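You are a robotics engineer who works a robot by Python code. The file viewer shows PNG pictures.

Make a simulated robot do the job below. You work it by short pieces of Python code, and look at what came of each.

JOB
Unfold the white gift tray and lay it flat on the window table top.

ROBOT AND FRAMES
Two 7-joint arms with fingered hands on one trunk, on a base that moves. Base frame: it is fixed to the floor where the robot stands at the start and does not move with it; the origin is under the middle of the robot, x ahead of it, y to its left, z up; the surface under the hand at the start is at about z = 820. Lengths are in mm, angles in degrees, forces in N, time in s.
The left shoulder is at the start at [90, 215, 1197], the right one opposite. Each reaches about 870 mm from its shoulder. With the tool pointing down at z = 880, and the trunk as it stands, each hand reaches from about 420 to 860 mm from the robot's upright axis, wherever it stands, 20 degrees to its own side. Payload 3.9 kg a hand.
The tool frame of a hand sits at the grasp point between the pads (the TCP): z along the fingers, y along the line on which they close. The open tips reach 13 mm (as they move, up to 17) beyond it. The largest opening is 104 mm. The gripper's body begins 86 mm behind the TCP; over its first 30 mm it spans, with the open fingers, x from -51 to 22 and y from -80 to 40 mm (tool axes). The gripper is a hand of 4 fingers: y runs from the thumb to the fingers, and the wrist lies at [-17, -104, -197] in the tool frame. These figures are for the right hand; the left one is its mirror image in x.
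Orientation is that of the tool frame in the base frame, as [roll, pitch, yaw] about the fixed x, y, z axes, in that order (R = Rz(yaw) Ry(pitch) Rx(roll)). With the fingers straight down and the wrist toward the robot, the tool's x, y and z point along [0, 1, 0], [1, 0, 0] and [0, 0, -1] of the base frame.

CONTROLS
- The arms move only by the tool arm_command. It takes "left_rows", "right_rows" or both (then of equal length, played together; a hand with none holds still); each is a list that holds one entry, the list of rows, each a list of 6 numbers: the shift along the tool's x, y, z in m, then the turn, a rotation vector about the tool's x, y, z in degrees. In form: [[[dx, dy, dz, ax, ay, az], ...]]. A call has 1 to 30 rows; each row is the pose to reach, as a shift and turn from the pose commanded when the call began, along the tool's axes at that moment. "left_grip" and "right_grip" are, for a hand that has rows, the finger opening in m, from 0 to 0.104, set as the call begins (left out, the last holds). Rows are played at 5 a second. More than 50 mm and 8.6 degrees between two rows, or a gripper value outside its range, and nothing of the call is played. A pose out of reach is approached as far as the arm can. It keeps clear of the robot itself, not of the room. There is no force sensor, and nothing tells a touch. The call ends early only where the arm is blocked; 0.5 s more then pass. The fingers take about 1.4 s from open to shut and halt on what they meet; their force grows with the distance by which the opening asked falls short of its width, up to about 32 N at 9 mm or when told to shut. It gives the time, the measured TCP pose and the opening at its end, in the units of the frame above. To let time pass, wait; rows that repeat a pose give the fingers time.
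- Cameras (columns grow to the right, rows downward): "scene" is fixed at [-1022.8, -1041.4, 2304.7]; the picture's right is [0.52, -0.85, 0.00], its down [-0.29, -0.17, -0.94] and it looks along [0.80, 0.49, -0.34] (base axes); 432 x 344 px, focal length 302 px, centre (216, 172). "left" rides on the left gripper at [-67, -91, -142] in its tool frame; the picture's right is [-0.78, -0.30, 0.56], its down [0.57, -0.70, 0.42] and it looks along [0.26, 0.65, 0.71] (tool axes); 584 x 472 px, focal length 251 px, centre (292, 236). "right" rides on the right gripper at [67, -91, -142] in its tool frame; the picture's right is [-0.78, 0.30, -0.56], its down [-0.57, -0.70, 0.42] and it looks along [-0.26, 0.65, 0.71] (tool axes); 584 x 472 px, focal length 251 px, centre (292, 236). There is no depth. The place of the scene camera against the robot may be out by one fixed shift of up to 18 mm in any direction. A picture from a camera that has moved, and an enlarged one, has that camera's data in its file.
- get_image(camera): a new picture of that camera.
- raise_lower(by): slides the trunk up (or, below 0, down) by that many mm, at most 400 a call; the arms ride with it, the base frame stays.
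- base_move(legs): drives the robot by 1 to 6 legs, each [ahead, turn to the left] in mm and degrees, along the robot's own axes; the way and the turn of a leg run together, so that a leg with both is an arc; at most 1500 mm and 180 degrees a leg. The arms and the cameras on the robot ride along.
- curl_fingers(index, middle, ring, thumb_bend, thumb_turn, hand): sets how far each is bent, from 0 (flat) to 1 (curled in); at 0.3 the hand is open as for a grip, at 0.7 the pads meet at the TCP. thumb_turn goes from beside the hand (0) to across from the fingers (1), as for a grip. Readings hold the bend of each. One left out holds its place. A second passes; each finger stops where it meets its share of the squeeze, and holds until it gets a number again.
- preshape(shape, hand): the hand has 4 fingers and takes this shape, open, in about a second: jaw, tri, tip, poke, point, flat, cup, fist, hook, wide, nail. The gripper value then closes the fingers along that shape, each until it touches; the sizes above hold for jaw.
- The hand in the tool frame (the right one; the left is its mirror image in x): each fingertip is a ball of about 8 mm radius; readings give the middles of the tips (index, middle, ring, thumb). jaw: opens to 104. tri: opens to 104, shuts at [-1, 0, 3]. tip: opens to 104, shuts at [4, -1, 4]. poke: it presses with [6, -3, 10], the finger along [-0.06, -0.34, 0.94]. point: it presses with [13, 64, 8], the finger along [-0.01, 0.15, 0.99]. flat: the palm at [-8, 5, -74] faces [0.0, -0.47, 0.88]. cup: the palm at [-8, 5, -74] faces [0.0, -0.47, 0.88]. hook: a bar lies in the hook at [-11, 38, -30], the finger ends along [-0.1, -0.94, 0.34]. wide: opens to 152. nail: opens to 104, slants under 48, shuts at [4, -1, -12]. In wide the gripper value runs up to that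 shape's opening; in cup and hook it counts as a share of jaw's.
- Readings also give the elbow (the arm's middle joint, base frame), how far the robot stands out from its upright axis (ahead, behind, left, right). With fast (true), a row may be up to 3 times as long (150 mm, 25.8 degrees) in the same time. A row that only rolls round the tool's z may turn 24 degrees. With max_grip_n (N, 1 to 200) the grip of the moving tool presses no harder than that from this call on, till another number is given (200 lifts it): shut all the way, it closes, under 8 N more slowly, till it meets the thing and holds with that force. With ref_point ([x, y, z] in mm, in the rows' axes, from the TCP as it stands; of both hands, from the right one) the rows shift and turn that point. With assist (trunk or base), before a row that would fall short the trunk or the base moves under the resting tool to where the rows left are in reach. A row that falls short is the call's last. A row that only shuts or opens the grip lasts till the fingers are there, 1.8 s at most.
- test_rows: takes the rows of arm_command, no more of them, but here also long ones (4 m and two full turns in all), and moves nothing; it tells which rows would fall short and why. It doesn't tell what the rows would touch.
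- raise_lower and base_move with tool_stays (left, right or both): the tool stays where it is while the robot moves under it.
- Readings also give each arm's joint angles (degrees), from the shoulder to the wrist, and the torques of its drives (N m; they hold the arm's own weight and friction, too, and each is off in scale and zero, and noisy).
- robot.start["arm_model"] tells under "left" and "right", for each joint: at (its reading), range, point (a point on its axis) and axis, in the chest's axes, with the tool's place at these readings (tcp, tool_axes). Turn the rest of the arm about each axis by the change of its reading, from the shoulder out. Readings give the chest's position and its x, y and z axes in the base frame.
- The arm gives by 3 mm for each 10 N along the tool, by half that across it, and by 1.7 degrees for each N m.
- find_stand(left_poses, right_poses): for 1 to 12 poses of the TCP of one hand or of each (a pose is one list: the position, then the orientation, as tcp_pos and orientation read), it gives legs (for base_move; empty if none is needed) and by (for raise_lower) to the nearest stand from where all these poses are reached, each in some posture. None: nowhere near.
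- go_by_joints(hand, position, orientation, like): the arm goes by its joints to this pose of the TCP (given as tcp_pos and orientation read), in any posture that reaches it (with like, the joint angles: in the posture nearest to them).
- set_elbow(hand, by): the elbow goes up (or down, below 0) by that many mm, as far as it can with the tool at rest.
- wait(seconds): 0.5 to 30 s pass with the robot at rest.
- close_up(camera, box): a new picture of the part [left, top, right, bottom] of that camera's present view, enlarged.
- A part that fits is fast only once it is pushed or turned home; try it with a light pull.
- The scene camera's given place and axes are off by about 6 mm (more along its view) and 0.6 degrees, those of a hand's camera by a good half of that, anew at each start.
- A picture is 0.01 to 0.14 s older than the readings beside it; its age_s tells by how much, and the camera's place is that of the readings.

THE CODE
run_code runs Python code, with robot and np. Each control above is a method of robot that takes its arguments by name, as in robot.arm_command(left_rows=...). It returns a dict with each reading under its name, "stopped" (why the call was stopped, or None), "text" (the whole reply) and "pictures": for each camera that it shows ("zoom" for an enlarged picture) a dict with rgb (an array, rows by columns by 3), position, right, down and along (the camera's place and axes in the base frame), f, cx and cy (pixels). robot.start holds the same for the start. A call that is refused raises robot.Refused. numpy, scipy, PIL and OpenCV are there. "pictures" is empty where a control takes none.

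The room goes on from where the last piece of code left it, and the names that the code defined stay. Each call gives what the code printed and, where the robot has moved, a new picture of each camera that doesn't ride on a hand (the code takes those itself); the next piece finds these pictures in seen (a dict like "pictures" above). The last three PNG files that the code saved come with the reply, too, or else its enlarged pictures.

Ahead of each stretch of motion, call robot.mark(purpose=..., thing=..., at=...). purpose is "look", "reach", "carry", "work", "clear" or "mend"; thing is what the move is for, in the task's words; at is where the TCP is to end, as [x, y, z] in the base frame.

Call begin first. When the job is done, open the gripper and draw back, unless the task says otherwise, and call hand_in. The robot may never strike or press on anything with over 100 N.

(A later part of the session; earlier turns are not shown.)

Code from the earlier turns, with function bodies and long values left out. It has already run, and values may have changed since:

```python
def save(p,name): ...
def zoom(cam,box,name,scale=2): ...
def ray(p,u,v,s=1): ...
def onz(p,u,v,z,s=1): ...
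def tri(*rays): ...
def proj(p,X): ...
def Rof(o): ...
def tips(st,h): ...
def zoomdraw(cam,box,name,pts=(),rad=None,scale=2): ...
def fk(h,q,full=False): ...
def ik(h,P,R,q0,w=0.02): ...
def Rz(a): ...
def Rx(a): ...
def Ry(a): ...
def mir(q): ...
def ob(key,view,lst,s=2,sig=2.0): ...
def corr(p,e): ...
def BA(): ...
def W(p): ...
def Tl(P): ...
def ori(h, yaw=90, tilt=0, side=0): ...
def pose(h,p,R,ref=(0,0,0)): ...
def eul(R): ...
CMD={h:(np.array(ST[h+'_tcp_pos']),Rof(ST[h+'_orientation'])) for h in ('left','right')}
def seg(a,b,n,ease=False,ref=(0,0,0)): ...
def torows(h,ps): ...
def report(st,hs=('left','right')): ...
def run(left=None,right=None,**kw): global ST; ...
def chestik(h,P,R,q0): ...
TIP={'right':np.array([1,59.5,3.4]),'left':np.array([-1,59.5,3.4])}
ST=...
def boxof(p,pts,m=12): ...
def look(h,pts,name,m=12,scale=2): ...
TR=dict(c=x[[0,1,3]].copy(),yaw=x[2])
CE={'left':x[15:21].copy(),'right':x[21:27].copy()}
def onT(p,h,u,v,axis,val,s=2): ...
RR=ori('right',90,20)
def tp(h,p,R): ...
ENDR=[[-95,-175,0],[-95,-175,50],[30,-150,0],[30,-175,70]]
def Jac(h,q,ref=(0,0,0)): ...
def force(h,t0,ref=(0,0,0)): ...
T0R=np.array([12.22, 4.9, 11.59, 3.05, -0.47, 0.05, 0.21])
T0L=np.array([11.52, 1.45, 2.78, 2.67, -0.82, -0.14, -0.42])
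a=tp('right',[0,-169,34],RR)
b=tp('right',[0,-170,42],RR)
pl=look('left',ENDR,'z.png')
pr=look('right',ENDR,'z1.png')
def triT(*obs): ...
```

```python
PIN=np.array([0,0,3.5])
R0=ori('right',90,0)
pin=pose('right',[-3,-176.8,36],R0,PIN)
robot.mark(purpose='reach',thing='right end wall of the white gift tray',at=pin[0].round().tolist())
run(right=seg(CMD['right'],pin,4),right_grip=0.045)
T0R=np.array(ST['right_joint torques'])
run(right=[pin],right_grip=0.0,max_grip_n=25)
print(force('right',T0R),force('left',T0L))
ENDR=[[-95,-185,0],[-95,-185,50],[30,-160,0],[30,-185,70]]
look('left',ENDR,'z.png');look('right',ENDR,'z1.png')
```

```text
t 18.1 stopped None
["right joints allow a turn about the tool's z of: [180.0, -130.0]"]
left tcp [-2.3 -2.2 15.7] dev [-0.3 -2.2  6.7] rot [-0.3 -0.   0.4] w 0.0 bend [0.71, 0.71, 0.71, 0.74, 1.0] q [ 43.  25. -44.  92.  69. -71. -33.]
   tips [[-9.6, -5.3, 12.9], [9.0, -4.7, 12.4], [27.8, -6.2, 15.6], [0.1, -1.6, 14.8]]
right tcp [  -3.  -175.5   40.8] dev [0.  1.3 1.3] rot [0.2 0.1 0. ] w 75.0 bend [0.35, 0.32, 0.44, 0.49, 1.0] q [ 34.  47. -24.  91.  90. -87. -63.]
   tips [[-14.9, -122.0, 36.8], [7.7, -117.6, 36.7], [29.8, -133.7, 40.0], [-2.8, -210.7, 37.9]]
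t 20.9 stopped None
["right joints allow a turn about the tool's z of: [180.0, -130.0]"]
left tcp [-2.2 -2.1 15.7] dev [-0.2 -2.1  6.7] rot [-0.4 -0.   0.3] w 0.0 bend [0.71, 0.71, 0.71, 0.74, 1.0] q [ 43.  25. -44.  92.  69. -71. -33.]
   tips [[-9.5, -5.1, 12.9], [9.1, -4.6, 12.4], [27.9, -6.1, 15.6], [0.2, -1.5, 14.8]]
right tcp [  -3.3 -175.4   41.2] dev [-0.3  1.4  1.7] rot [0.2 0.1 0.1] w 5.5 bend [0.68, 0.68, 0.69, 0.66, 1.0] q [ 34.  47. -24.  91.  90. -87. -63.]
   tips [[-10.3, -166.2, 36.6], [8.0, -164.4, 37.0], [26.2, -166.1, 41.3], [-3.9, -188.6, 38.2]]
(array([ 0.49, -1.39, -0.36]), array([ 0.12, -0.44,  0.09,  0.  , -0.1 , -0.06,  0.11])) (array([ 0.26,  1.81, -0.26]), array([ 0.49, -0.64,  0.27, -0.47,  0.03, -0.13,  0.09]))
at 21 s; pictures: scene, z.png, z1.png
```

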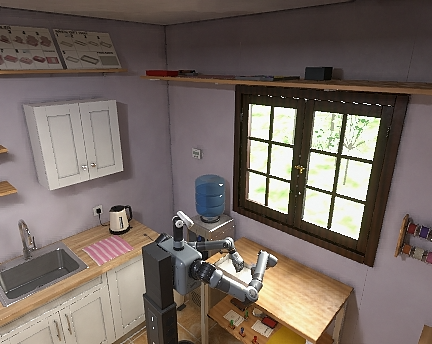

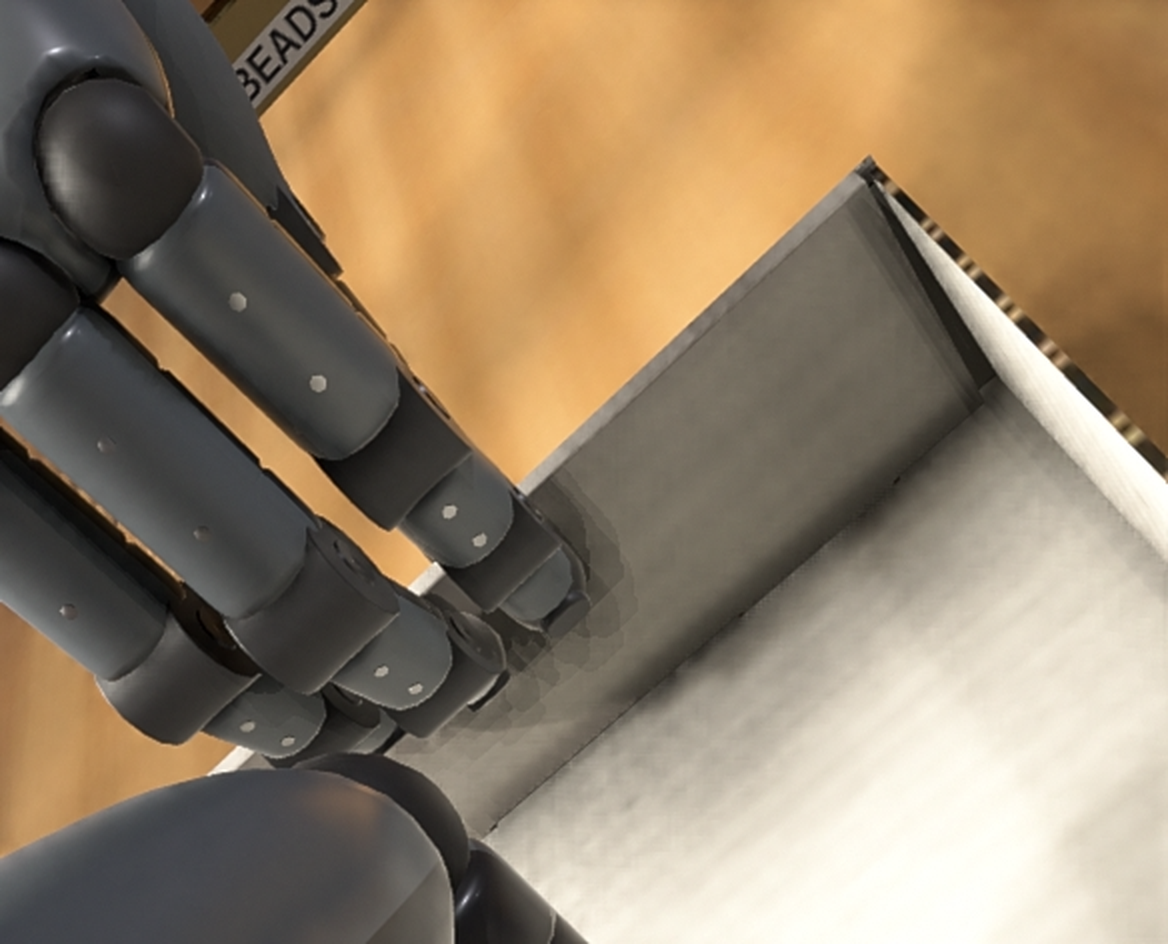

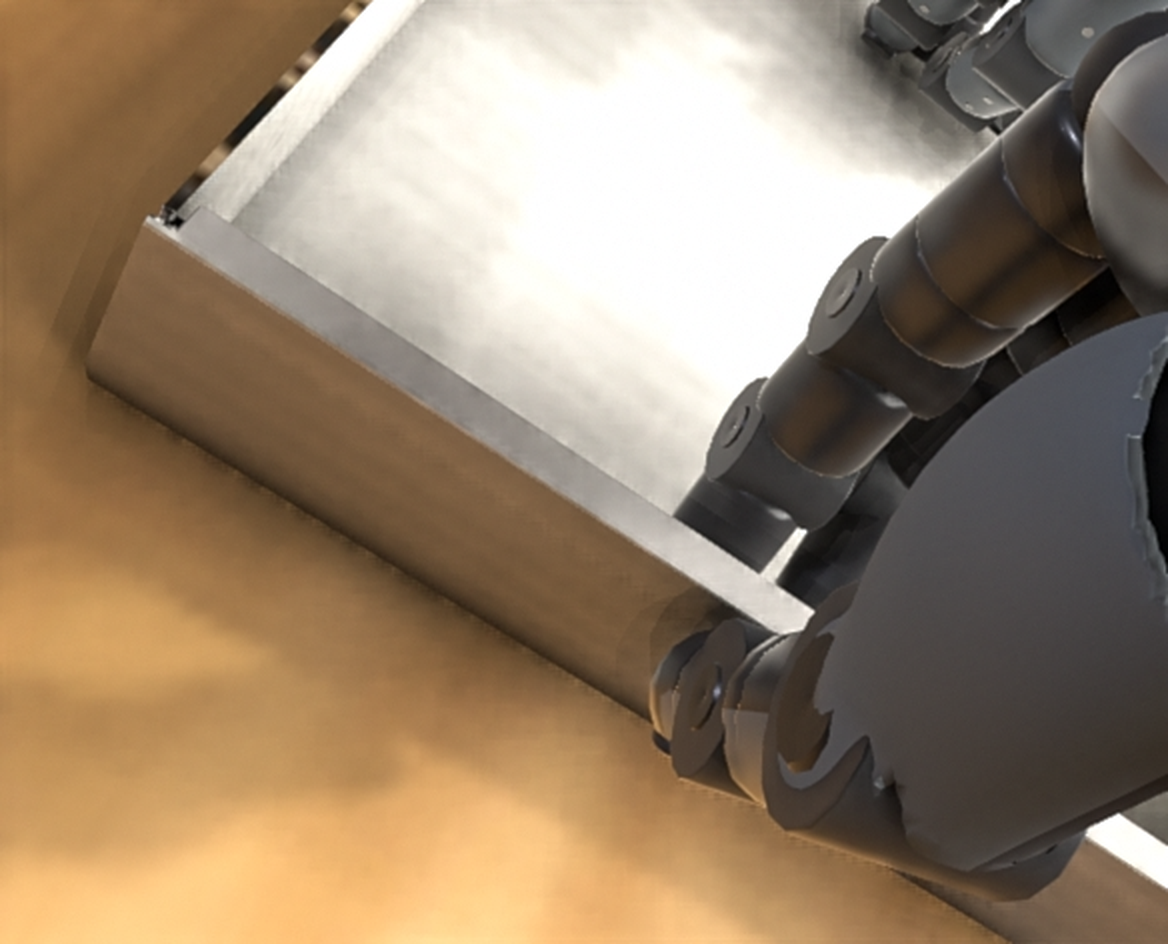

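```python
tgt=pose('right',[-3,-177.3,37.3],ori('right',90,-22),PIN)
robot.mark(purpose='work',thing='inner wall at the right end of the white gift tray',at=tgt[0].round().tolist())
run(right=seg(CMD['right'],tgt,7,ref=PIN))
print(force('right',T0R),force('left',T0L))
look('left',ENDR,'z.png');look('right',ENDR,'z1.png');look('left',[[-95,-180,44],[-25,-172,0]],'z2.png',m=4)
```

```text
t 22.8 stopped None
["right joints allow a turn about the tool's z of: [220.0, -110.0]"]
left tcp [-2.2 -2.2 15.7] dev [-0.2 -2.2  6.7] rot [-0.4 -0.1  0.3] w 0.0 bend [0.71, 0.71, 0.71, 0.74, 1.0] q [ 43.  25. -44.  92.  69. -71. -33.]
   tips [[-9.5, -5.2, 12.9], [9.1, -4.7, 12.4], [27.9, -6.2, 15.6], [0.2, -1.6, 14.8]]
right tcp [  -3.4 -177.9   40.1] dev [-0.4  0.7 -0.5] rot [0.1 0.3 0.2] w 2.7 bend [0.69, 0.69, 0.68, 0.67, 1.0] q [ 30.  43. -14.  79. 105. -89. -76.]
   tips [[-10.9, -168.7, 38.8], [7.9, -168.2, 39.3], [26.5, -168.3, 43.3], [-3.4, -185.7, 36.1]]
(array([-1.99, -0.52,  2.95]), array([ 0.09,  1.15, -1.03, -0.61,  0.39,  0.16, -0.05])) (array([-0.71,  3.16,  1.09]), array([-0.36,  0.28, -0.27,  0.39, -0.11,  0.06,  0.03]))
at 23 s; pictures: scene, z.png, z1.png, z2.png
```

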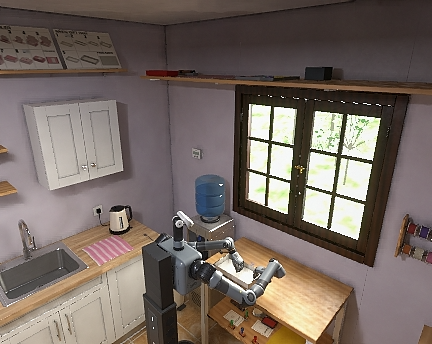

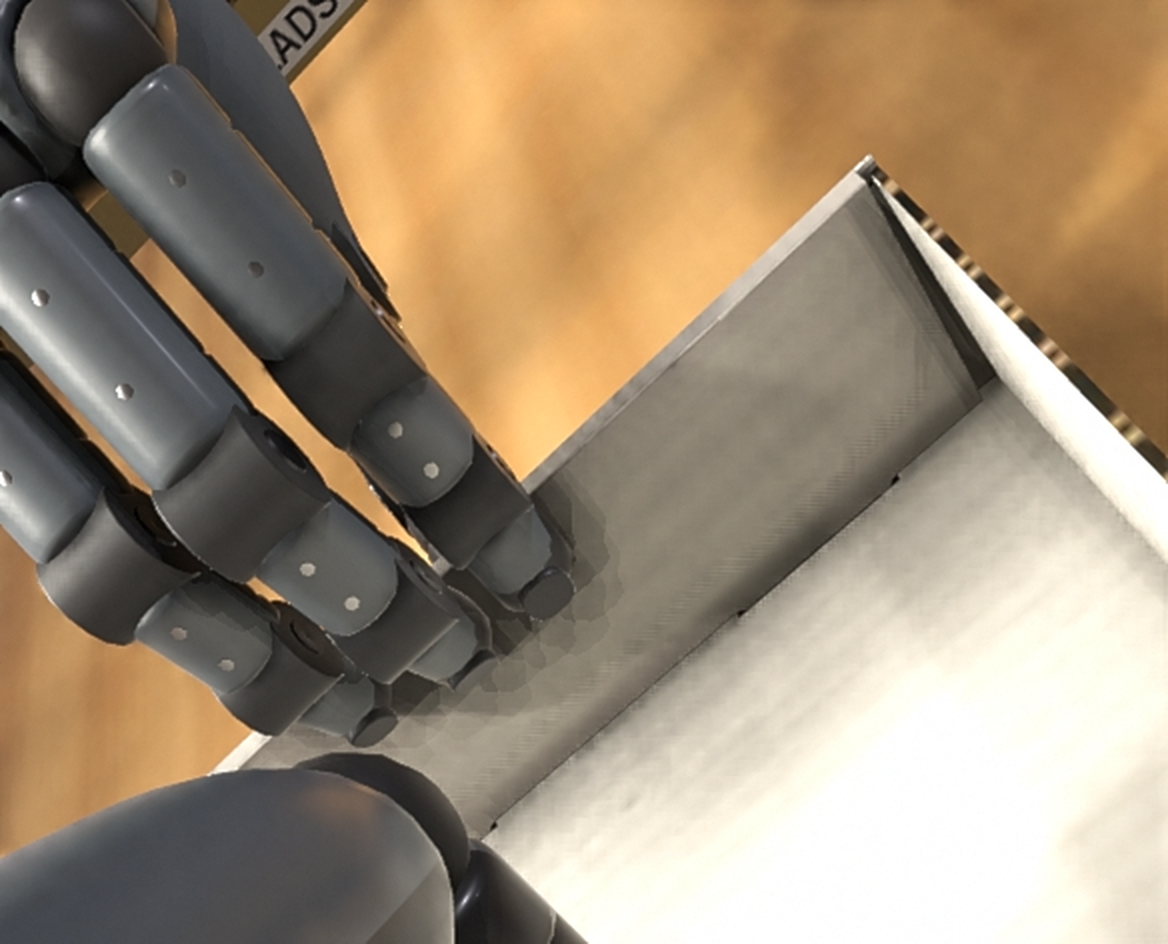

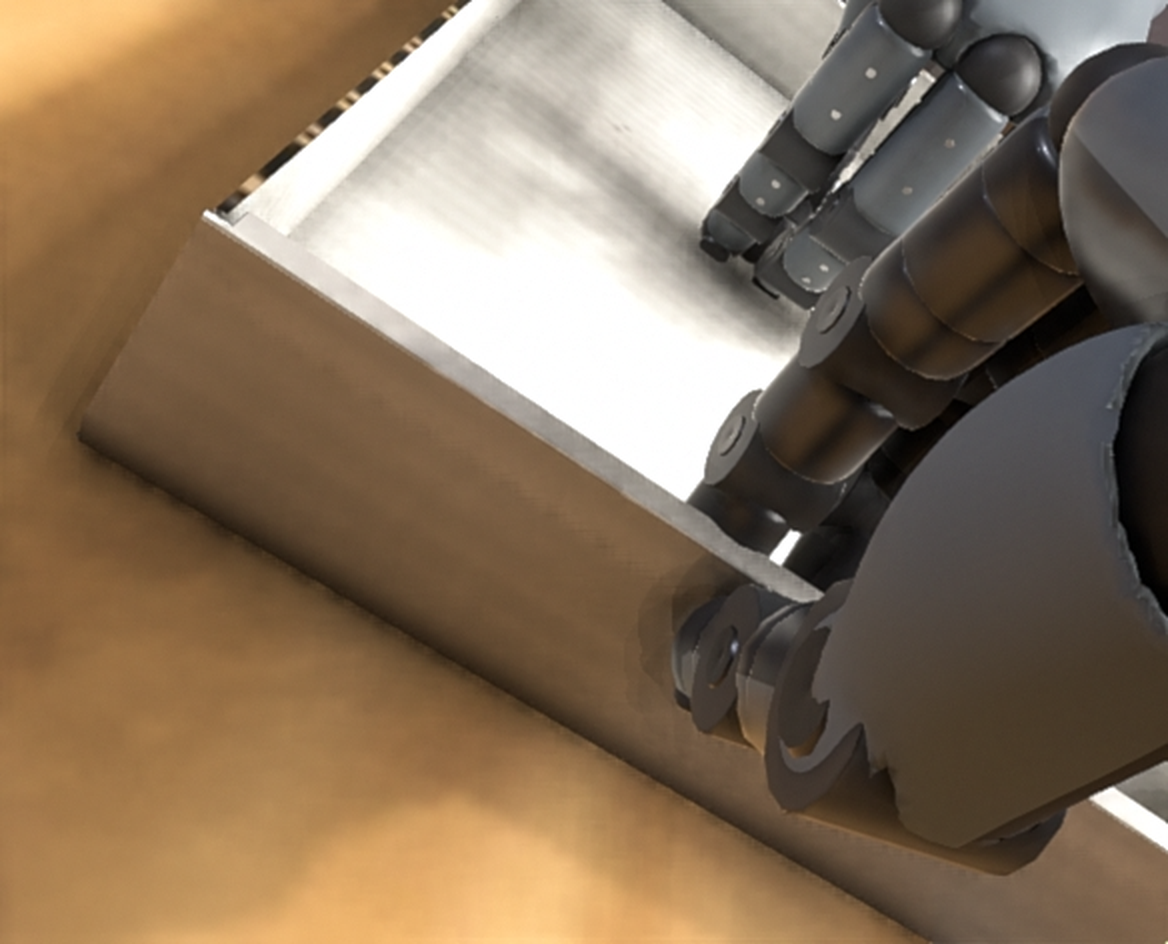

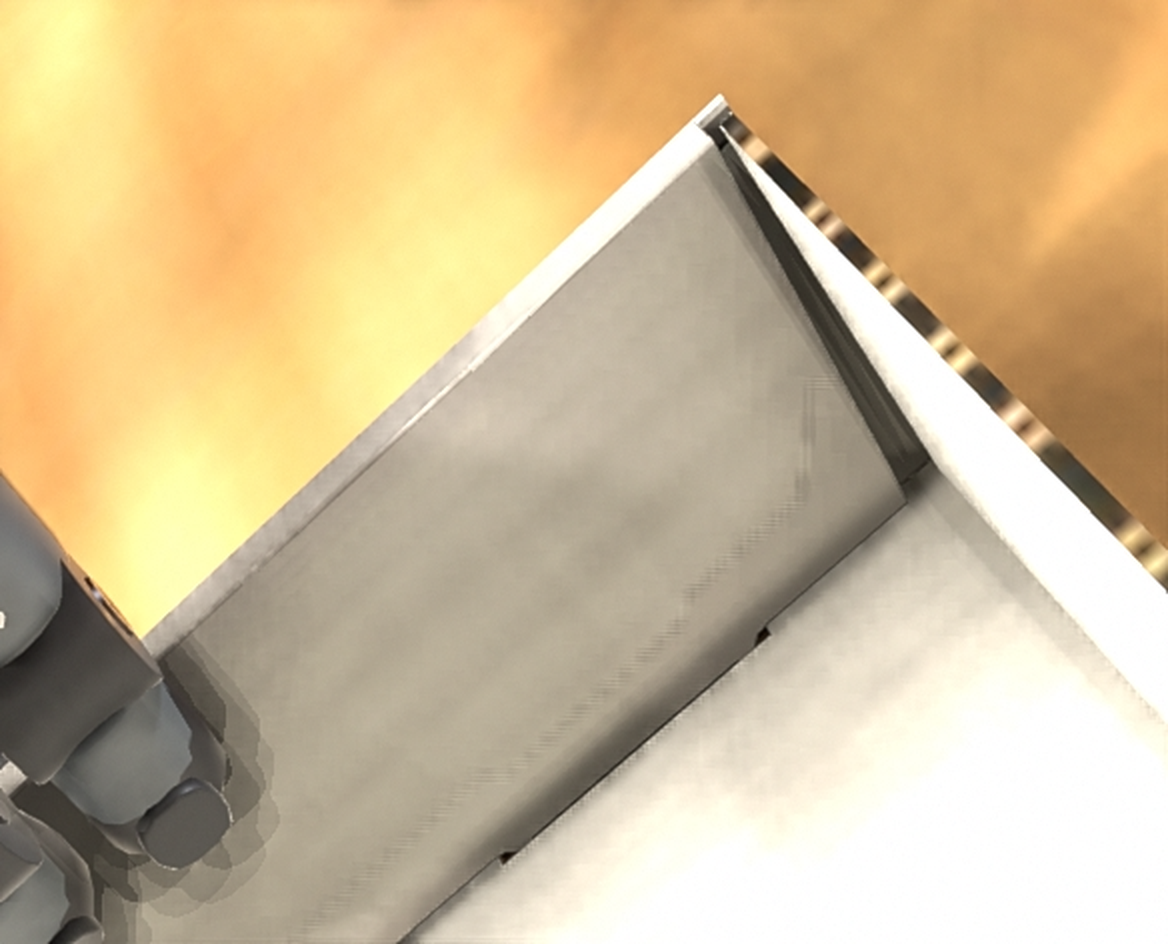

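```python
RLh=ori('left',90,4)
robot.mark(purpose='reach',thing='floor of the white gift tray',at=W([-8,10,0]).round().tolist())
run(left=seg(CMD['left'],pose('left',[-8,10,30],RLh),3,True))
st=robot.preshape(shape='wide',hand='left'); ST=st; report(st,['left']); print(st['left_fingertips'],st['left_joint torques'])
T0L=np.array(st['left_joint torques'])
look('right',[[-40,-110,0],[-40,-60,60],[40,-60,0],[-40,110,0],[40,110,60]],'z1.png')
```

```text
t 23.8 stopped None
["left joints allow a turn about the tool's z of: [100.0, -130.0]"]
left tcp [-7.  11.  30.4] dev [1.  1.  0.4] rot [-0.2 -0.1  0. ] w 0.0 bend [0.71, 0.71, 0.71, 0.74, 1.0] q [ 44.  27. -45.  95.  68. -75. -30.]
   tips [[-14.3, 8.2, 27.4], [3.7, 9.0, 26.0], [23.1, 6.8, 30.0], [-4.6, 11.7, 29.5]]
right tcp [  -3.2 -178.9   40.3] dev [-0.2 -0.3 -0.3] rot [-0.   0.2  0.1] w 2.9 bend [0.69, 0.7, 0.7, 0.67, 1.0] q [ 30.  43. -14.  79. 105. -89. -76.]
   tips [[-10.6, -169.8, 38.9], [7.8, -170.0, 39.5], [27.1, -170.8, 42.8], [-3.2, -186.8, 36.4]]
left tcp [-6.9 10.6 30.4] dev [1.1 0.6 0.4] rot [-0.2 -0.1 -0.1] w 142.3 bend [0.15, 0.19, 0.17, 0.02, 0.96] q [ 44.  27. -45.  95.  68. -75. -30.]
   tips [[-21.9, -70.6, 38.1], [4.5, -68.7, 33.7], [29.5, -67.9, 36.8], [-6.9, 88.8, 44.5]]
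[[-14.9, 80.6, -13.1], [11.5, 78.9, -8.6], [36.5, 77.9, -11.6], [-0.1, -78.9, -8.9]] [16.72, 0.46, 6.44, 5.19, -0.52, 0.81, -0.25]
at 25 s; pictures: scene, z1.png
```

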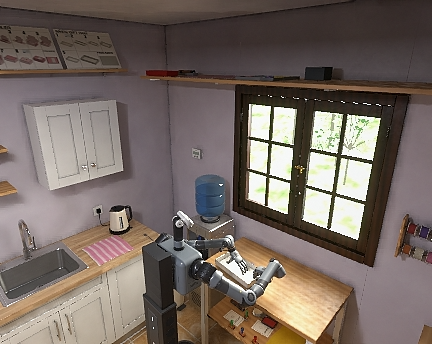

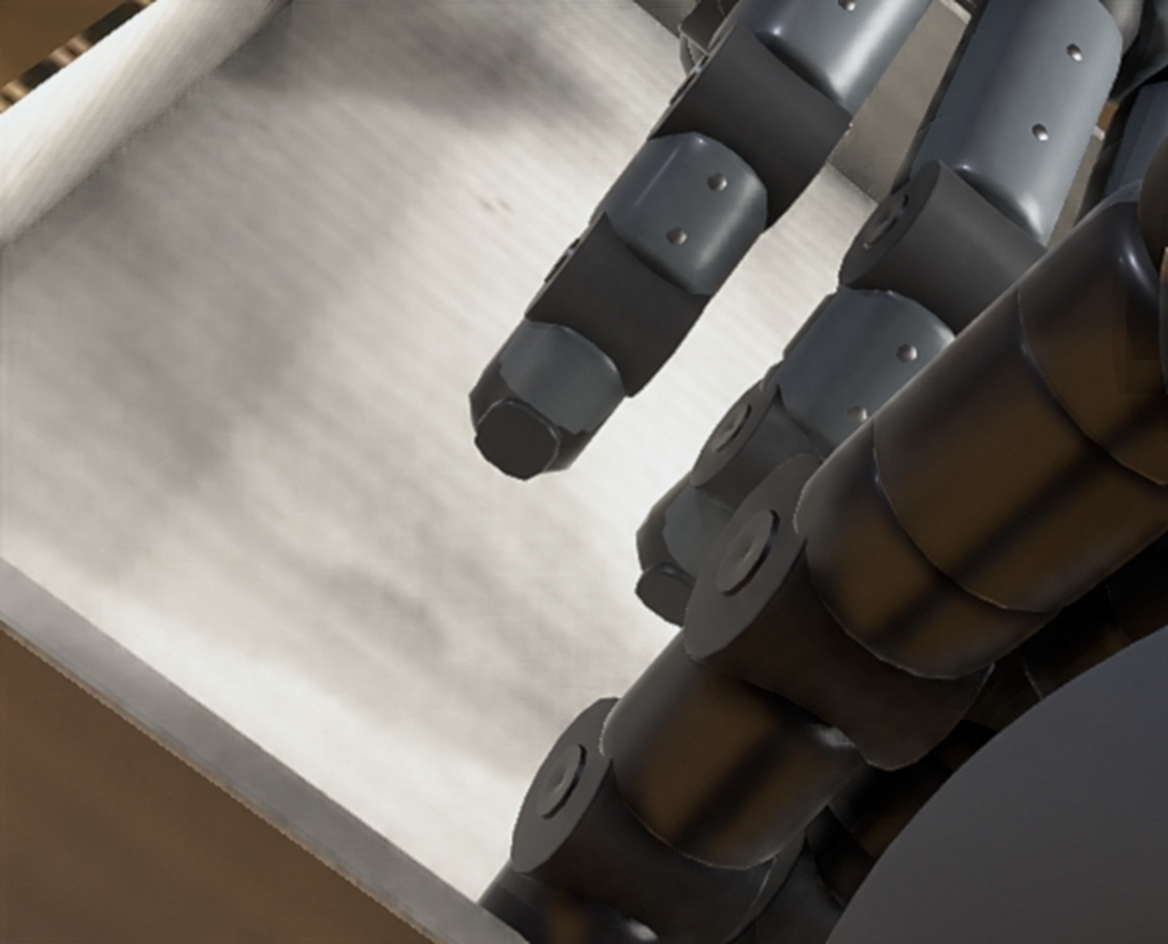

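```python
robot.mark(purpose='reach',thing='inner wall at the right end of the white gift tray',at=tp('right',[0,-162,20],RR)[0].round().tolist())
a=pose('left',[-8,10,6],RLh); b=pose('left',[-8,10,-7],RLh)
r0=CMD['right']
run(left=seg(CMD['left'],a,4,True)+seg(a,b,5),right=[r0]+seg(r0,tp('right',[0,-162,20],RR),10,True),right_grip=0.104,max_grip_n=200)
T0R=np.array(ST['right_joint torques'])
print(force('left',T0L,[10,85,-12]),ST['left_fingertips'])
look('left',ENDR,'z.png');look('right',[[-40,-110,0],[-40,-60,60],[40,-60,0],[-40,110,0],[40,110,60]],'z1.png')
```

```text
t 27.6 stopped None
["left joints allow a turn about the tool's z of: [80.0, -140.0]", "right joints allow a turn about the tool's z of: [190.0, -140.0]"]
left tcp [-6.6  8.1 -1. ] dev [ 1.4 -1.9  6. ] rot [-2.  -0.7 -0. ] w 152.0 bend [0.14, 0.14, 0.12, 0.0, 0.96] q [ 42.  26. -46.  92.  67. -71. -33.]
   tips [[-21.8, -75.7, 10.6], [4.0, -78.6, 11.2], [30.3, -76.8, 13.7], [-6.7, 91.7, 14.9]]
right tcp [   0.6 -217.    43.4] dev [-0.4 -0.2 -0.2] rot [-0.1  0.1 -0.1] w 103.3 bend [0.3, 0.3, 0.3, 0.3, 0.98] q [ 40.  50. -34.  94.  78. -91. -56.]
   tips [[-11.9, -162.8, 20.0], [11.2, -161.8, 19.2], [35.8, -161.7, 21.9], [0.5, -274.2, 62.7]]
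(array([-0.42, -0.42, -9.65]), array([-1.08, -0.79,  1.11,  0.17, -0.16, -0.08,  0.07])) [[-15.1, 83.4, -14.7], [10.7, 86.3, -15.1], [37.0, 84.4, -17.2], [0.1, -84.1, -13.0]]
at 28 s; pictures: scene, z.png, z1.png
```

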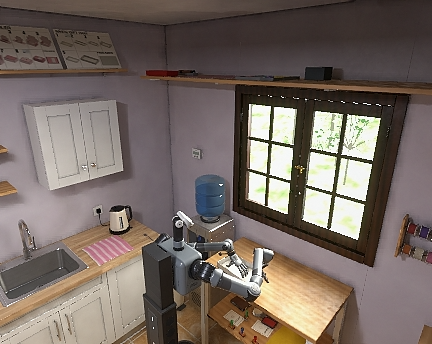

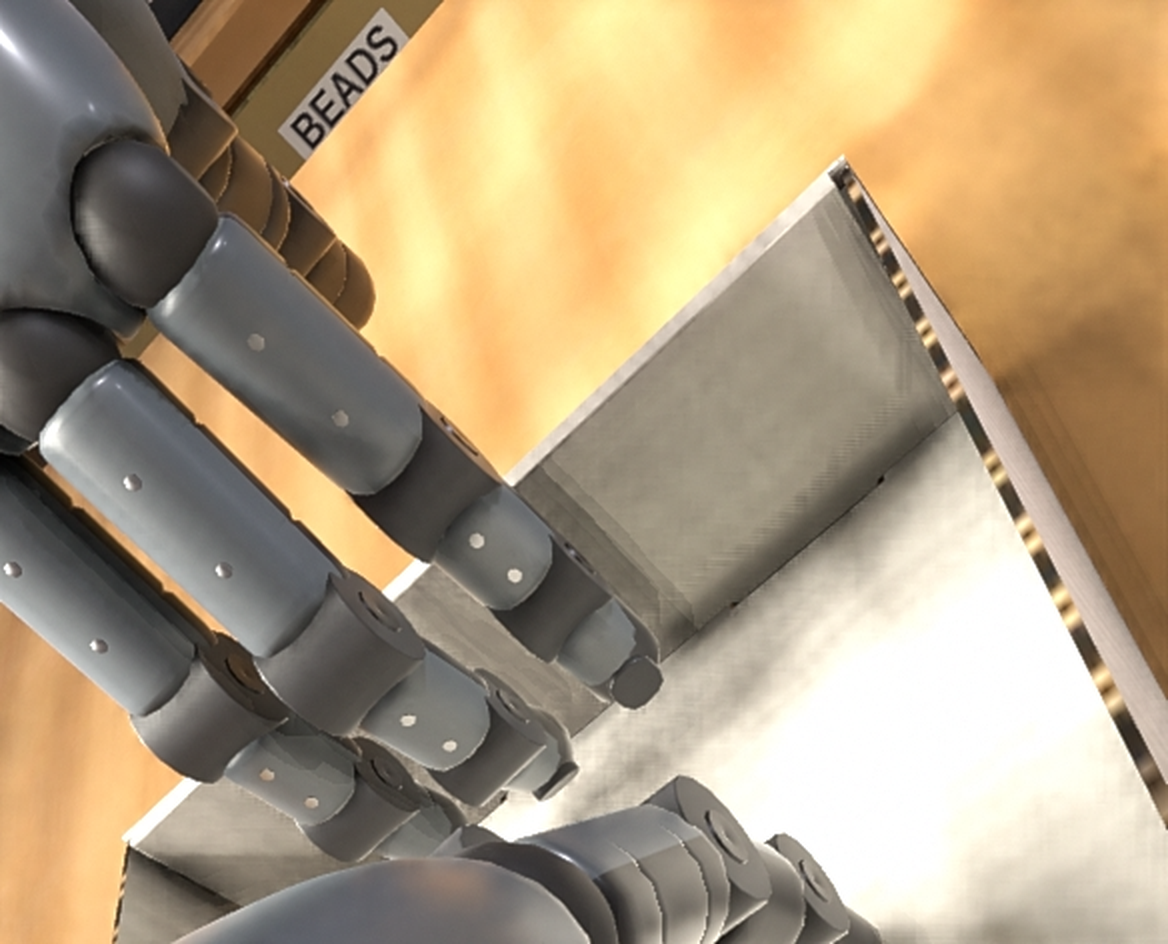

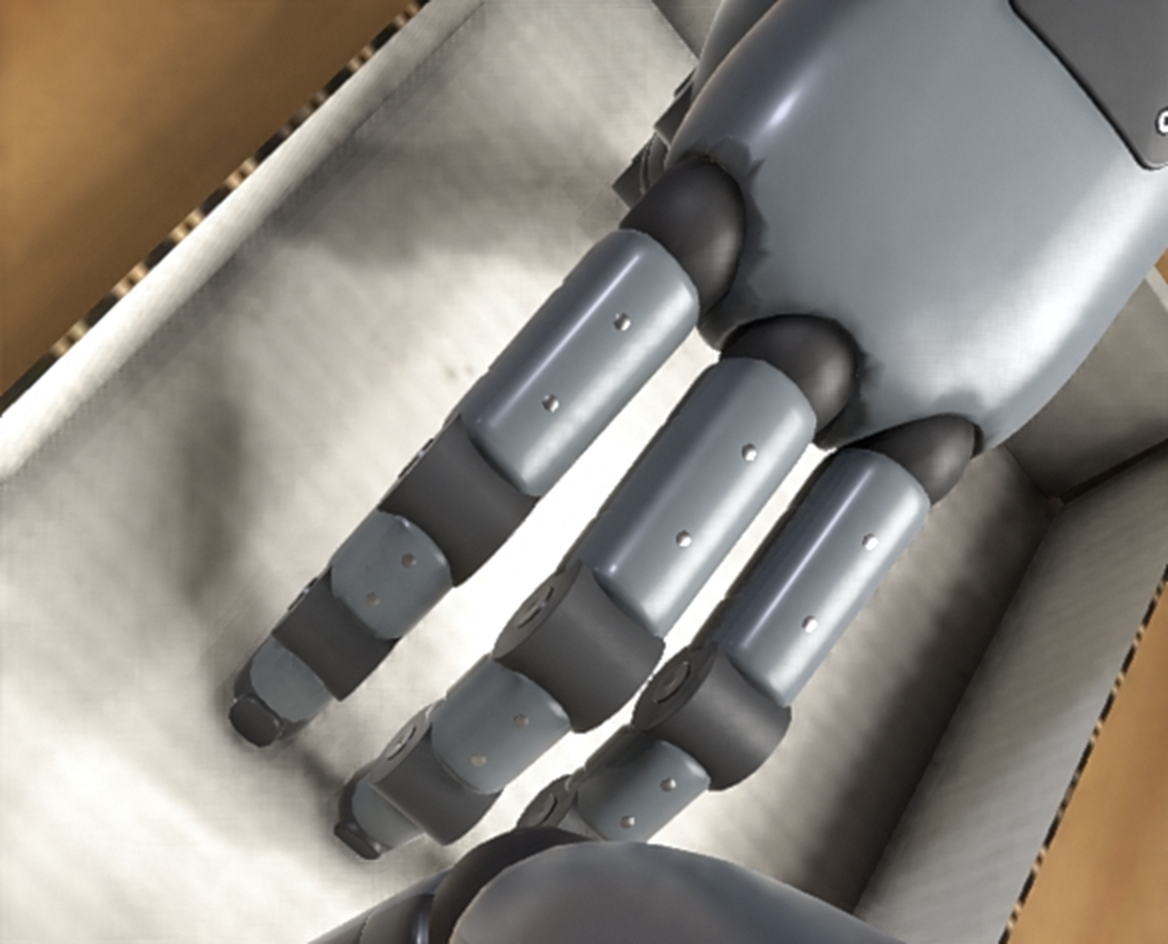

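```python
robot.mark(purpose='work',thing='inner wall at the right end of the white gift tray',at=tp('right',[0,-176,40],RR)[0].round().tolist())
RLh=ori('left',90,7)
r0=CMD['right']
run(left=seg(CMD['left'],pose('left',[-8,10,-14],RLh),3),right=[r0]+seg(r0,tp('right',[0,-175,21],RR),5))
print(force('left',T0L,[10,85,-12]),force('right',T0R,TIP['right']))
pl=look('left',ENDR,'z.png');pr=look('right',ENDR,'z1.png')
```

```text
t 30.0 stopped None
["left joints allow a turn about the tool's z of: [70.0, -140.0]", "right joints allow a turn about the tool's z of: [200.0, -130.0]"]
left tcp [-6.3  4.1  0.1] dev [ 1.7 -5.9 14.1] rot [-4.5 -1.   0.1] w 151.9 bend [0.14, 0.15, 0.12, 0.0, 0.96] q [ 42.  26. -46.  92.  66. -71. -32.]
   tips [[-21.5, -79.9, 10.8], [4.8, -80.5, 10.9], [30.6, -80.9, 14.2], [-6.7, 87.6, 16.7]]
right tcp [   0.1 -228.9   44.6] dev [-0.9  0.9  0. ] rot [ 0.1 -0.1 -0.1] w 103.3 bend [0.3, 0.3, 0.3, 0.3, 0.98] q [ 39.  51. -33.  93.  78. -91. -58.]
   tips [[-12.4, -174.6, 21.4], [10.7, -173.6, 20.6], [35.3, -173.5, 23.4], [-0.1, -286.2, 63.7]]
(array([ -0.04,  -1.  , -22.61]), array([-0.67, -0.89,  0.81,  0.16, -0.22, -0.14,  0.07])) (array([-0.05, -0.45,  0.72]), array([-0.41,  0.48,  0.33, -0.05,  0.13,  0.1 , -0.01]))
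at 30 s; pictures: scene, z.png, z1.png
```

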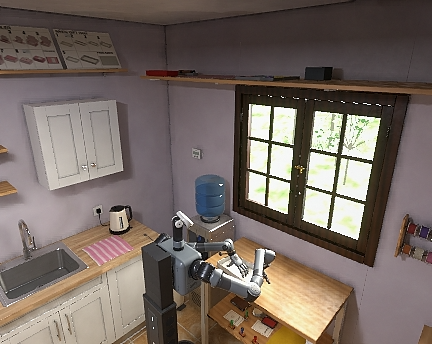

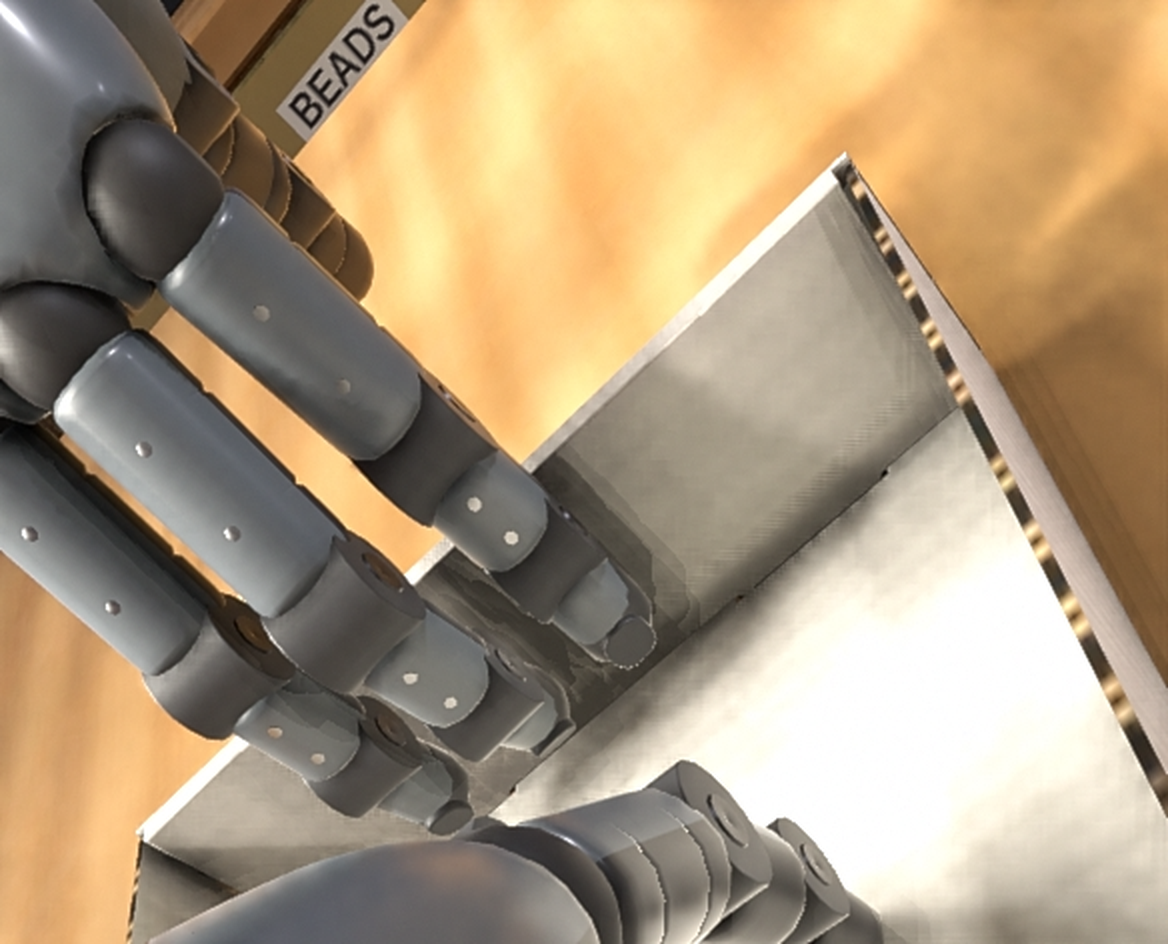

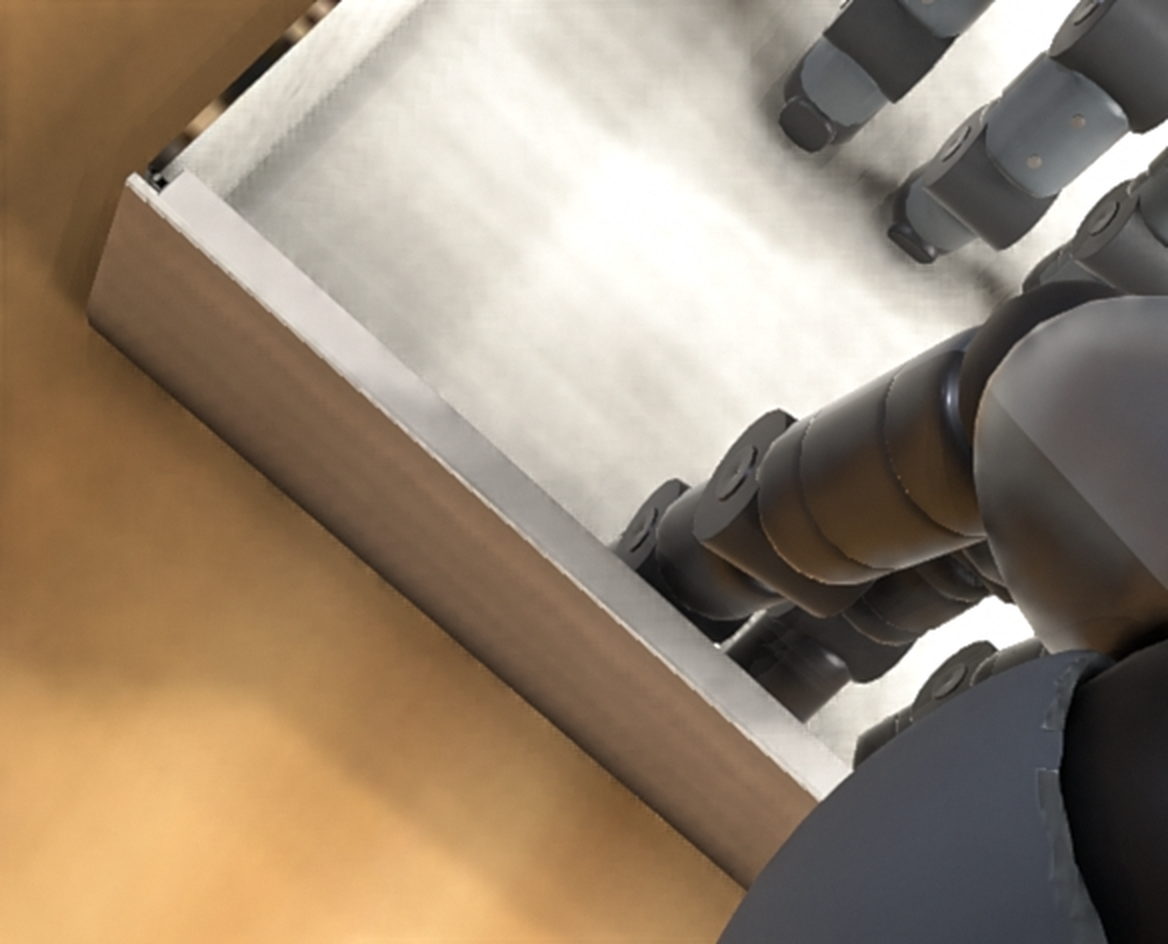

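```python
print(triT((pl,'left',845,152),(pr,'right',126,180)))
A1=onT(pl,'left',845,152,2,41.5);A2=onT(pl,'left',137,833,2,41.5);print(A1,A2,np.degrees(np.arctan2(*(A2-A1)[[1,0]])))
B1=onT(pr,'right',88,321,2,1);B2=onT(pr,'right',748,889,2,1);print(B1,B2,np.degrees(np.arctan2(*(B2-B1)[[1,0]])))
```

```text
(array([ -91.47, -181.56,   41.47]), [0.9, 0.9])
[ -90.58 -181.18   41.5 ] [  89.92 -199.91   41.5 ] -5.9243449353506
[ -91.35 -181.49    1.  ] [  30.04 -193.88    1.  ] -5.829711045287052
at 30 s; pictures: none, as the robot has not moved
```

```python
TR0=dict(TR)
def setTR(du,dv,dyaw):
    global TR
    TR=dict(c=W([du,dv,0]),yaw=TR['yaw']+dyaw); print(TR)
setTR(17.4,-19.7,-5.9)
RR=ori('right',90,20)
ENDR=[[-95,-175,0],[-95,-175,50],[30,-150,0],[30,-175,70]]
run(right=seg(CMD['right'],tp('right',[0,-168,22],RR),4,ref=TIP['right']))
print(force('left',T0L,[10,85,-12]),force('right',T0R,TIP['right']))
pl=look('left',ENDR,'z.png');pr=look('right',ENDR,'z1.png')
```

```text
{'c': array([ 715.65, -229.82,  818.73]), 'yaw': np.float64(-17.90281963951459)}
t 31.2 stopped None
["right joints allow a turn about the tool's z of: [200.0, -140.0]"]
left tcp [-26.5  21.3  -0.5] dev [ 1.8 -5.6 13.5] rot [-4.3 -1.4  0.1] w 151.9 bend [0.14, 0.14, 0.12, 0.0, 0.96] q [ 43.  26. -46.  92.  66. -71. -32.]
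   tips [[-32.9, -63.8, 10.1], [-6.4, -63.9, 10.1], [19.0, -59.5, 13.4], [-35.4, 104.3, 16.3]]
right tcp [   1.2 -217.6   45.8] dev [0.2 5.2 0.2] rot [0.5 0.  0.2] w 103.9 bend [0.28, 0.29, 0.3, 0.29, 0.98] q [ 37.  53. -31.  95.  78. -90. -53.]
   tips [[-11.9, -161.2, 24.4], [11.2, -161.8, 21.6], [35.6, -161.1, 25.9], [1.4, -275.0, 64.5]]
(array([ -0.58,   3.51, -20.39]), array([-0.22, -0.94,  0.73, -0.06, -0.14, -0.17,  0.05])) (array([ 1.39, -8.96,  2.23]), array([-1.07,  0.79,  0.34,  0.74, -0.05,  0.16, -0.09]))
at 31 s; pictures: scene, z.png, z1.png
```

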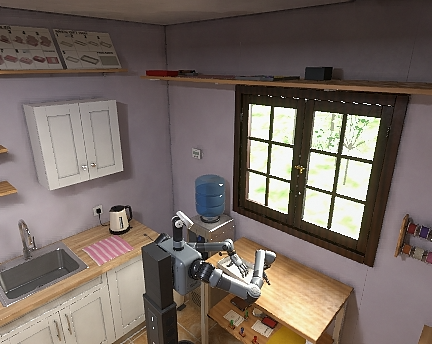

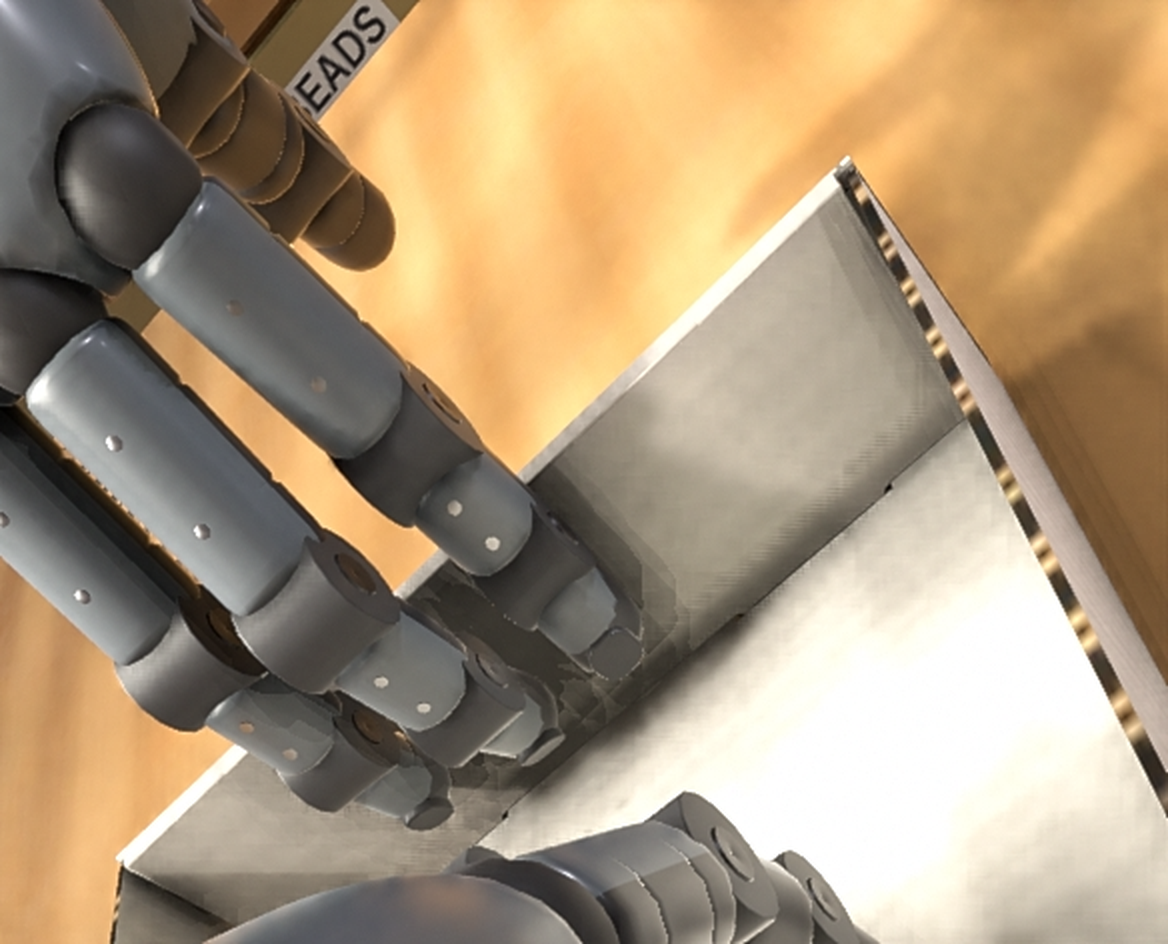

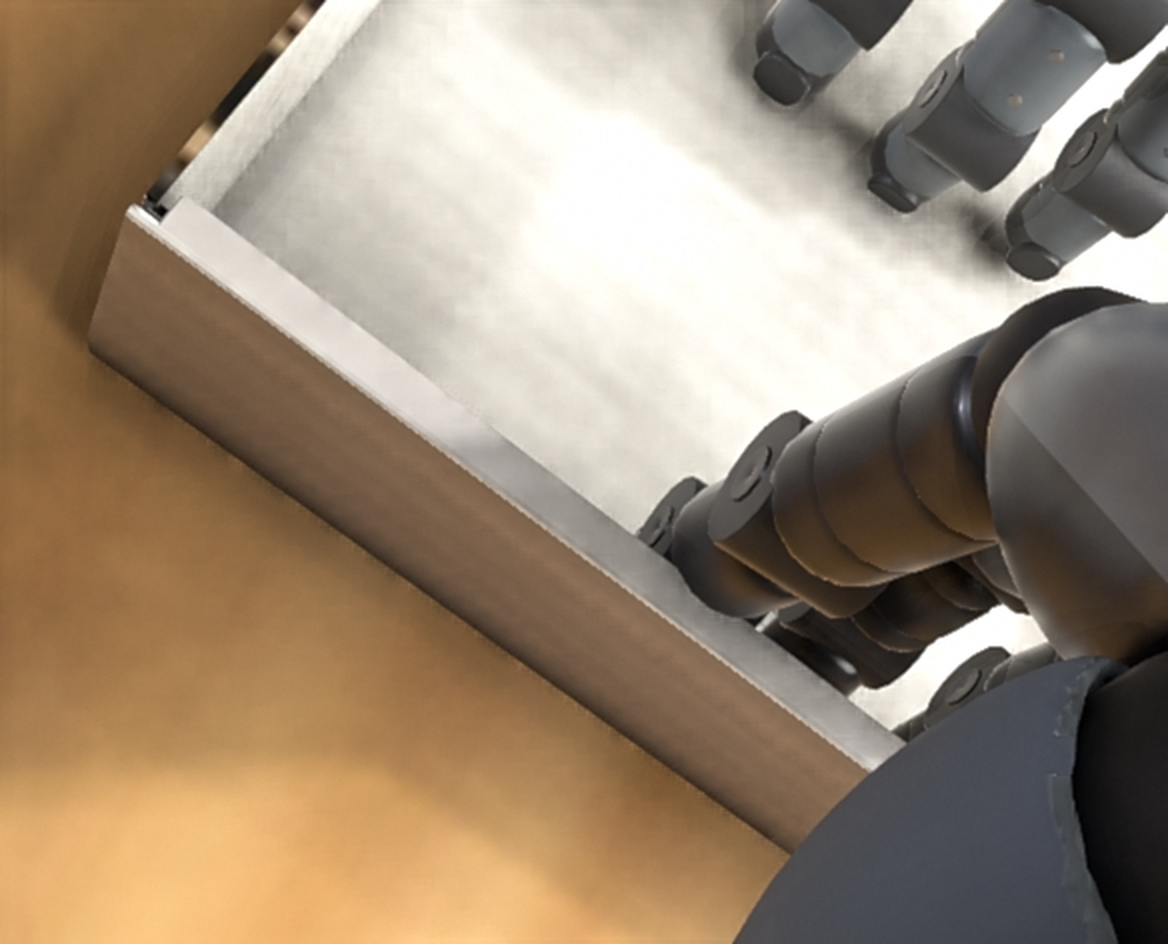

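```python
RR=ori('right',90,28)
a=tp('right',[0,-176,23],RR); b=tp('right',[0,-177,38],RR)
run(right=seg(CMD['right'],a,3,ref=TIP['right'])+seg(a,b,6))
print(force('left',T0L,[10,85,-12]),force('right',T0R,TIP['right']))
pl=look('left',ENDR,'z.png');pr=look('right',ENDR,'z1.png')
```

```text
t 33.4 stopped None
["right joints allow a turn about the tool's z of: [190.0, -140.0]"]
left tcp [-26.9  19.    0.6] dev [ 1.4 -8.  14.6] rot [-4.3 -1.4 -0.2] w 151.8 bend [0.14, 0.16, 0.12, 0.0, 0.96] q [ 43.  25. -46.  92.  66. -71. -33.]
   tips [[-33.7, -65.5, 10.4], [-7.6, -63.4, 9.0], [18.2, -62.0, 14.6], [-35.4, 102.0, 17.4]]
right tcp [   0.2 -227.    67. ] dev [-0.8  0.9 -2. ] rot [ 0.3 -0.  -0.1] w 103.3 bend [0.3, 0.3, 0.3, 0.3, 0.98] q [ 41.  53. -35.  97.  74. -95. -48.]
   tips [[-12.2, -176.7, 37.1], [10.7, -175.4, 35.4], [34.9, -174.3, 39.5], [0.1, -281.2, 93.7]]
(array([ -0.61,   5.1 , -22.72]), array([-1.74, -0.16,  0.75,  0.66, -0.25,  0.07,  0.03])) (array([-0.  , -6.13,  3.82]), array([-0.62,  0.31,  0.54,  0.18,  0.03,  0.08, -0.1 ]))
at 33 s; pictures: scene, z.png, z1.png
```

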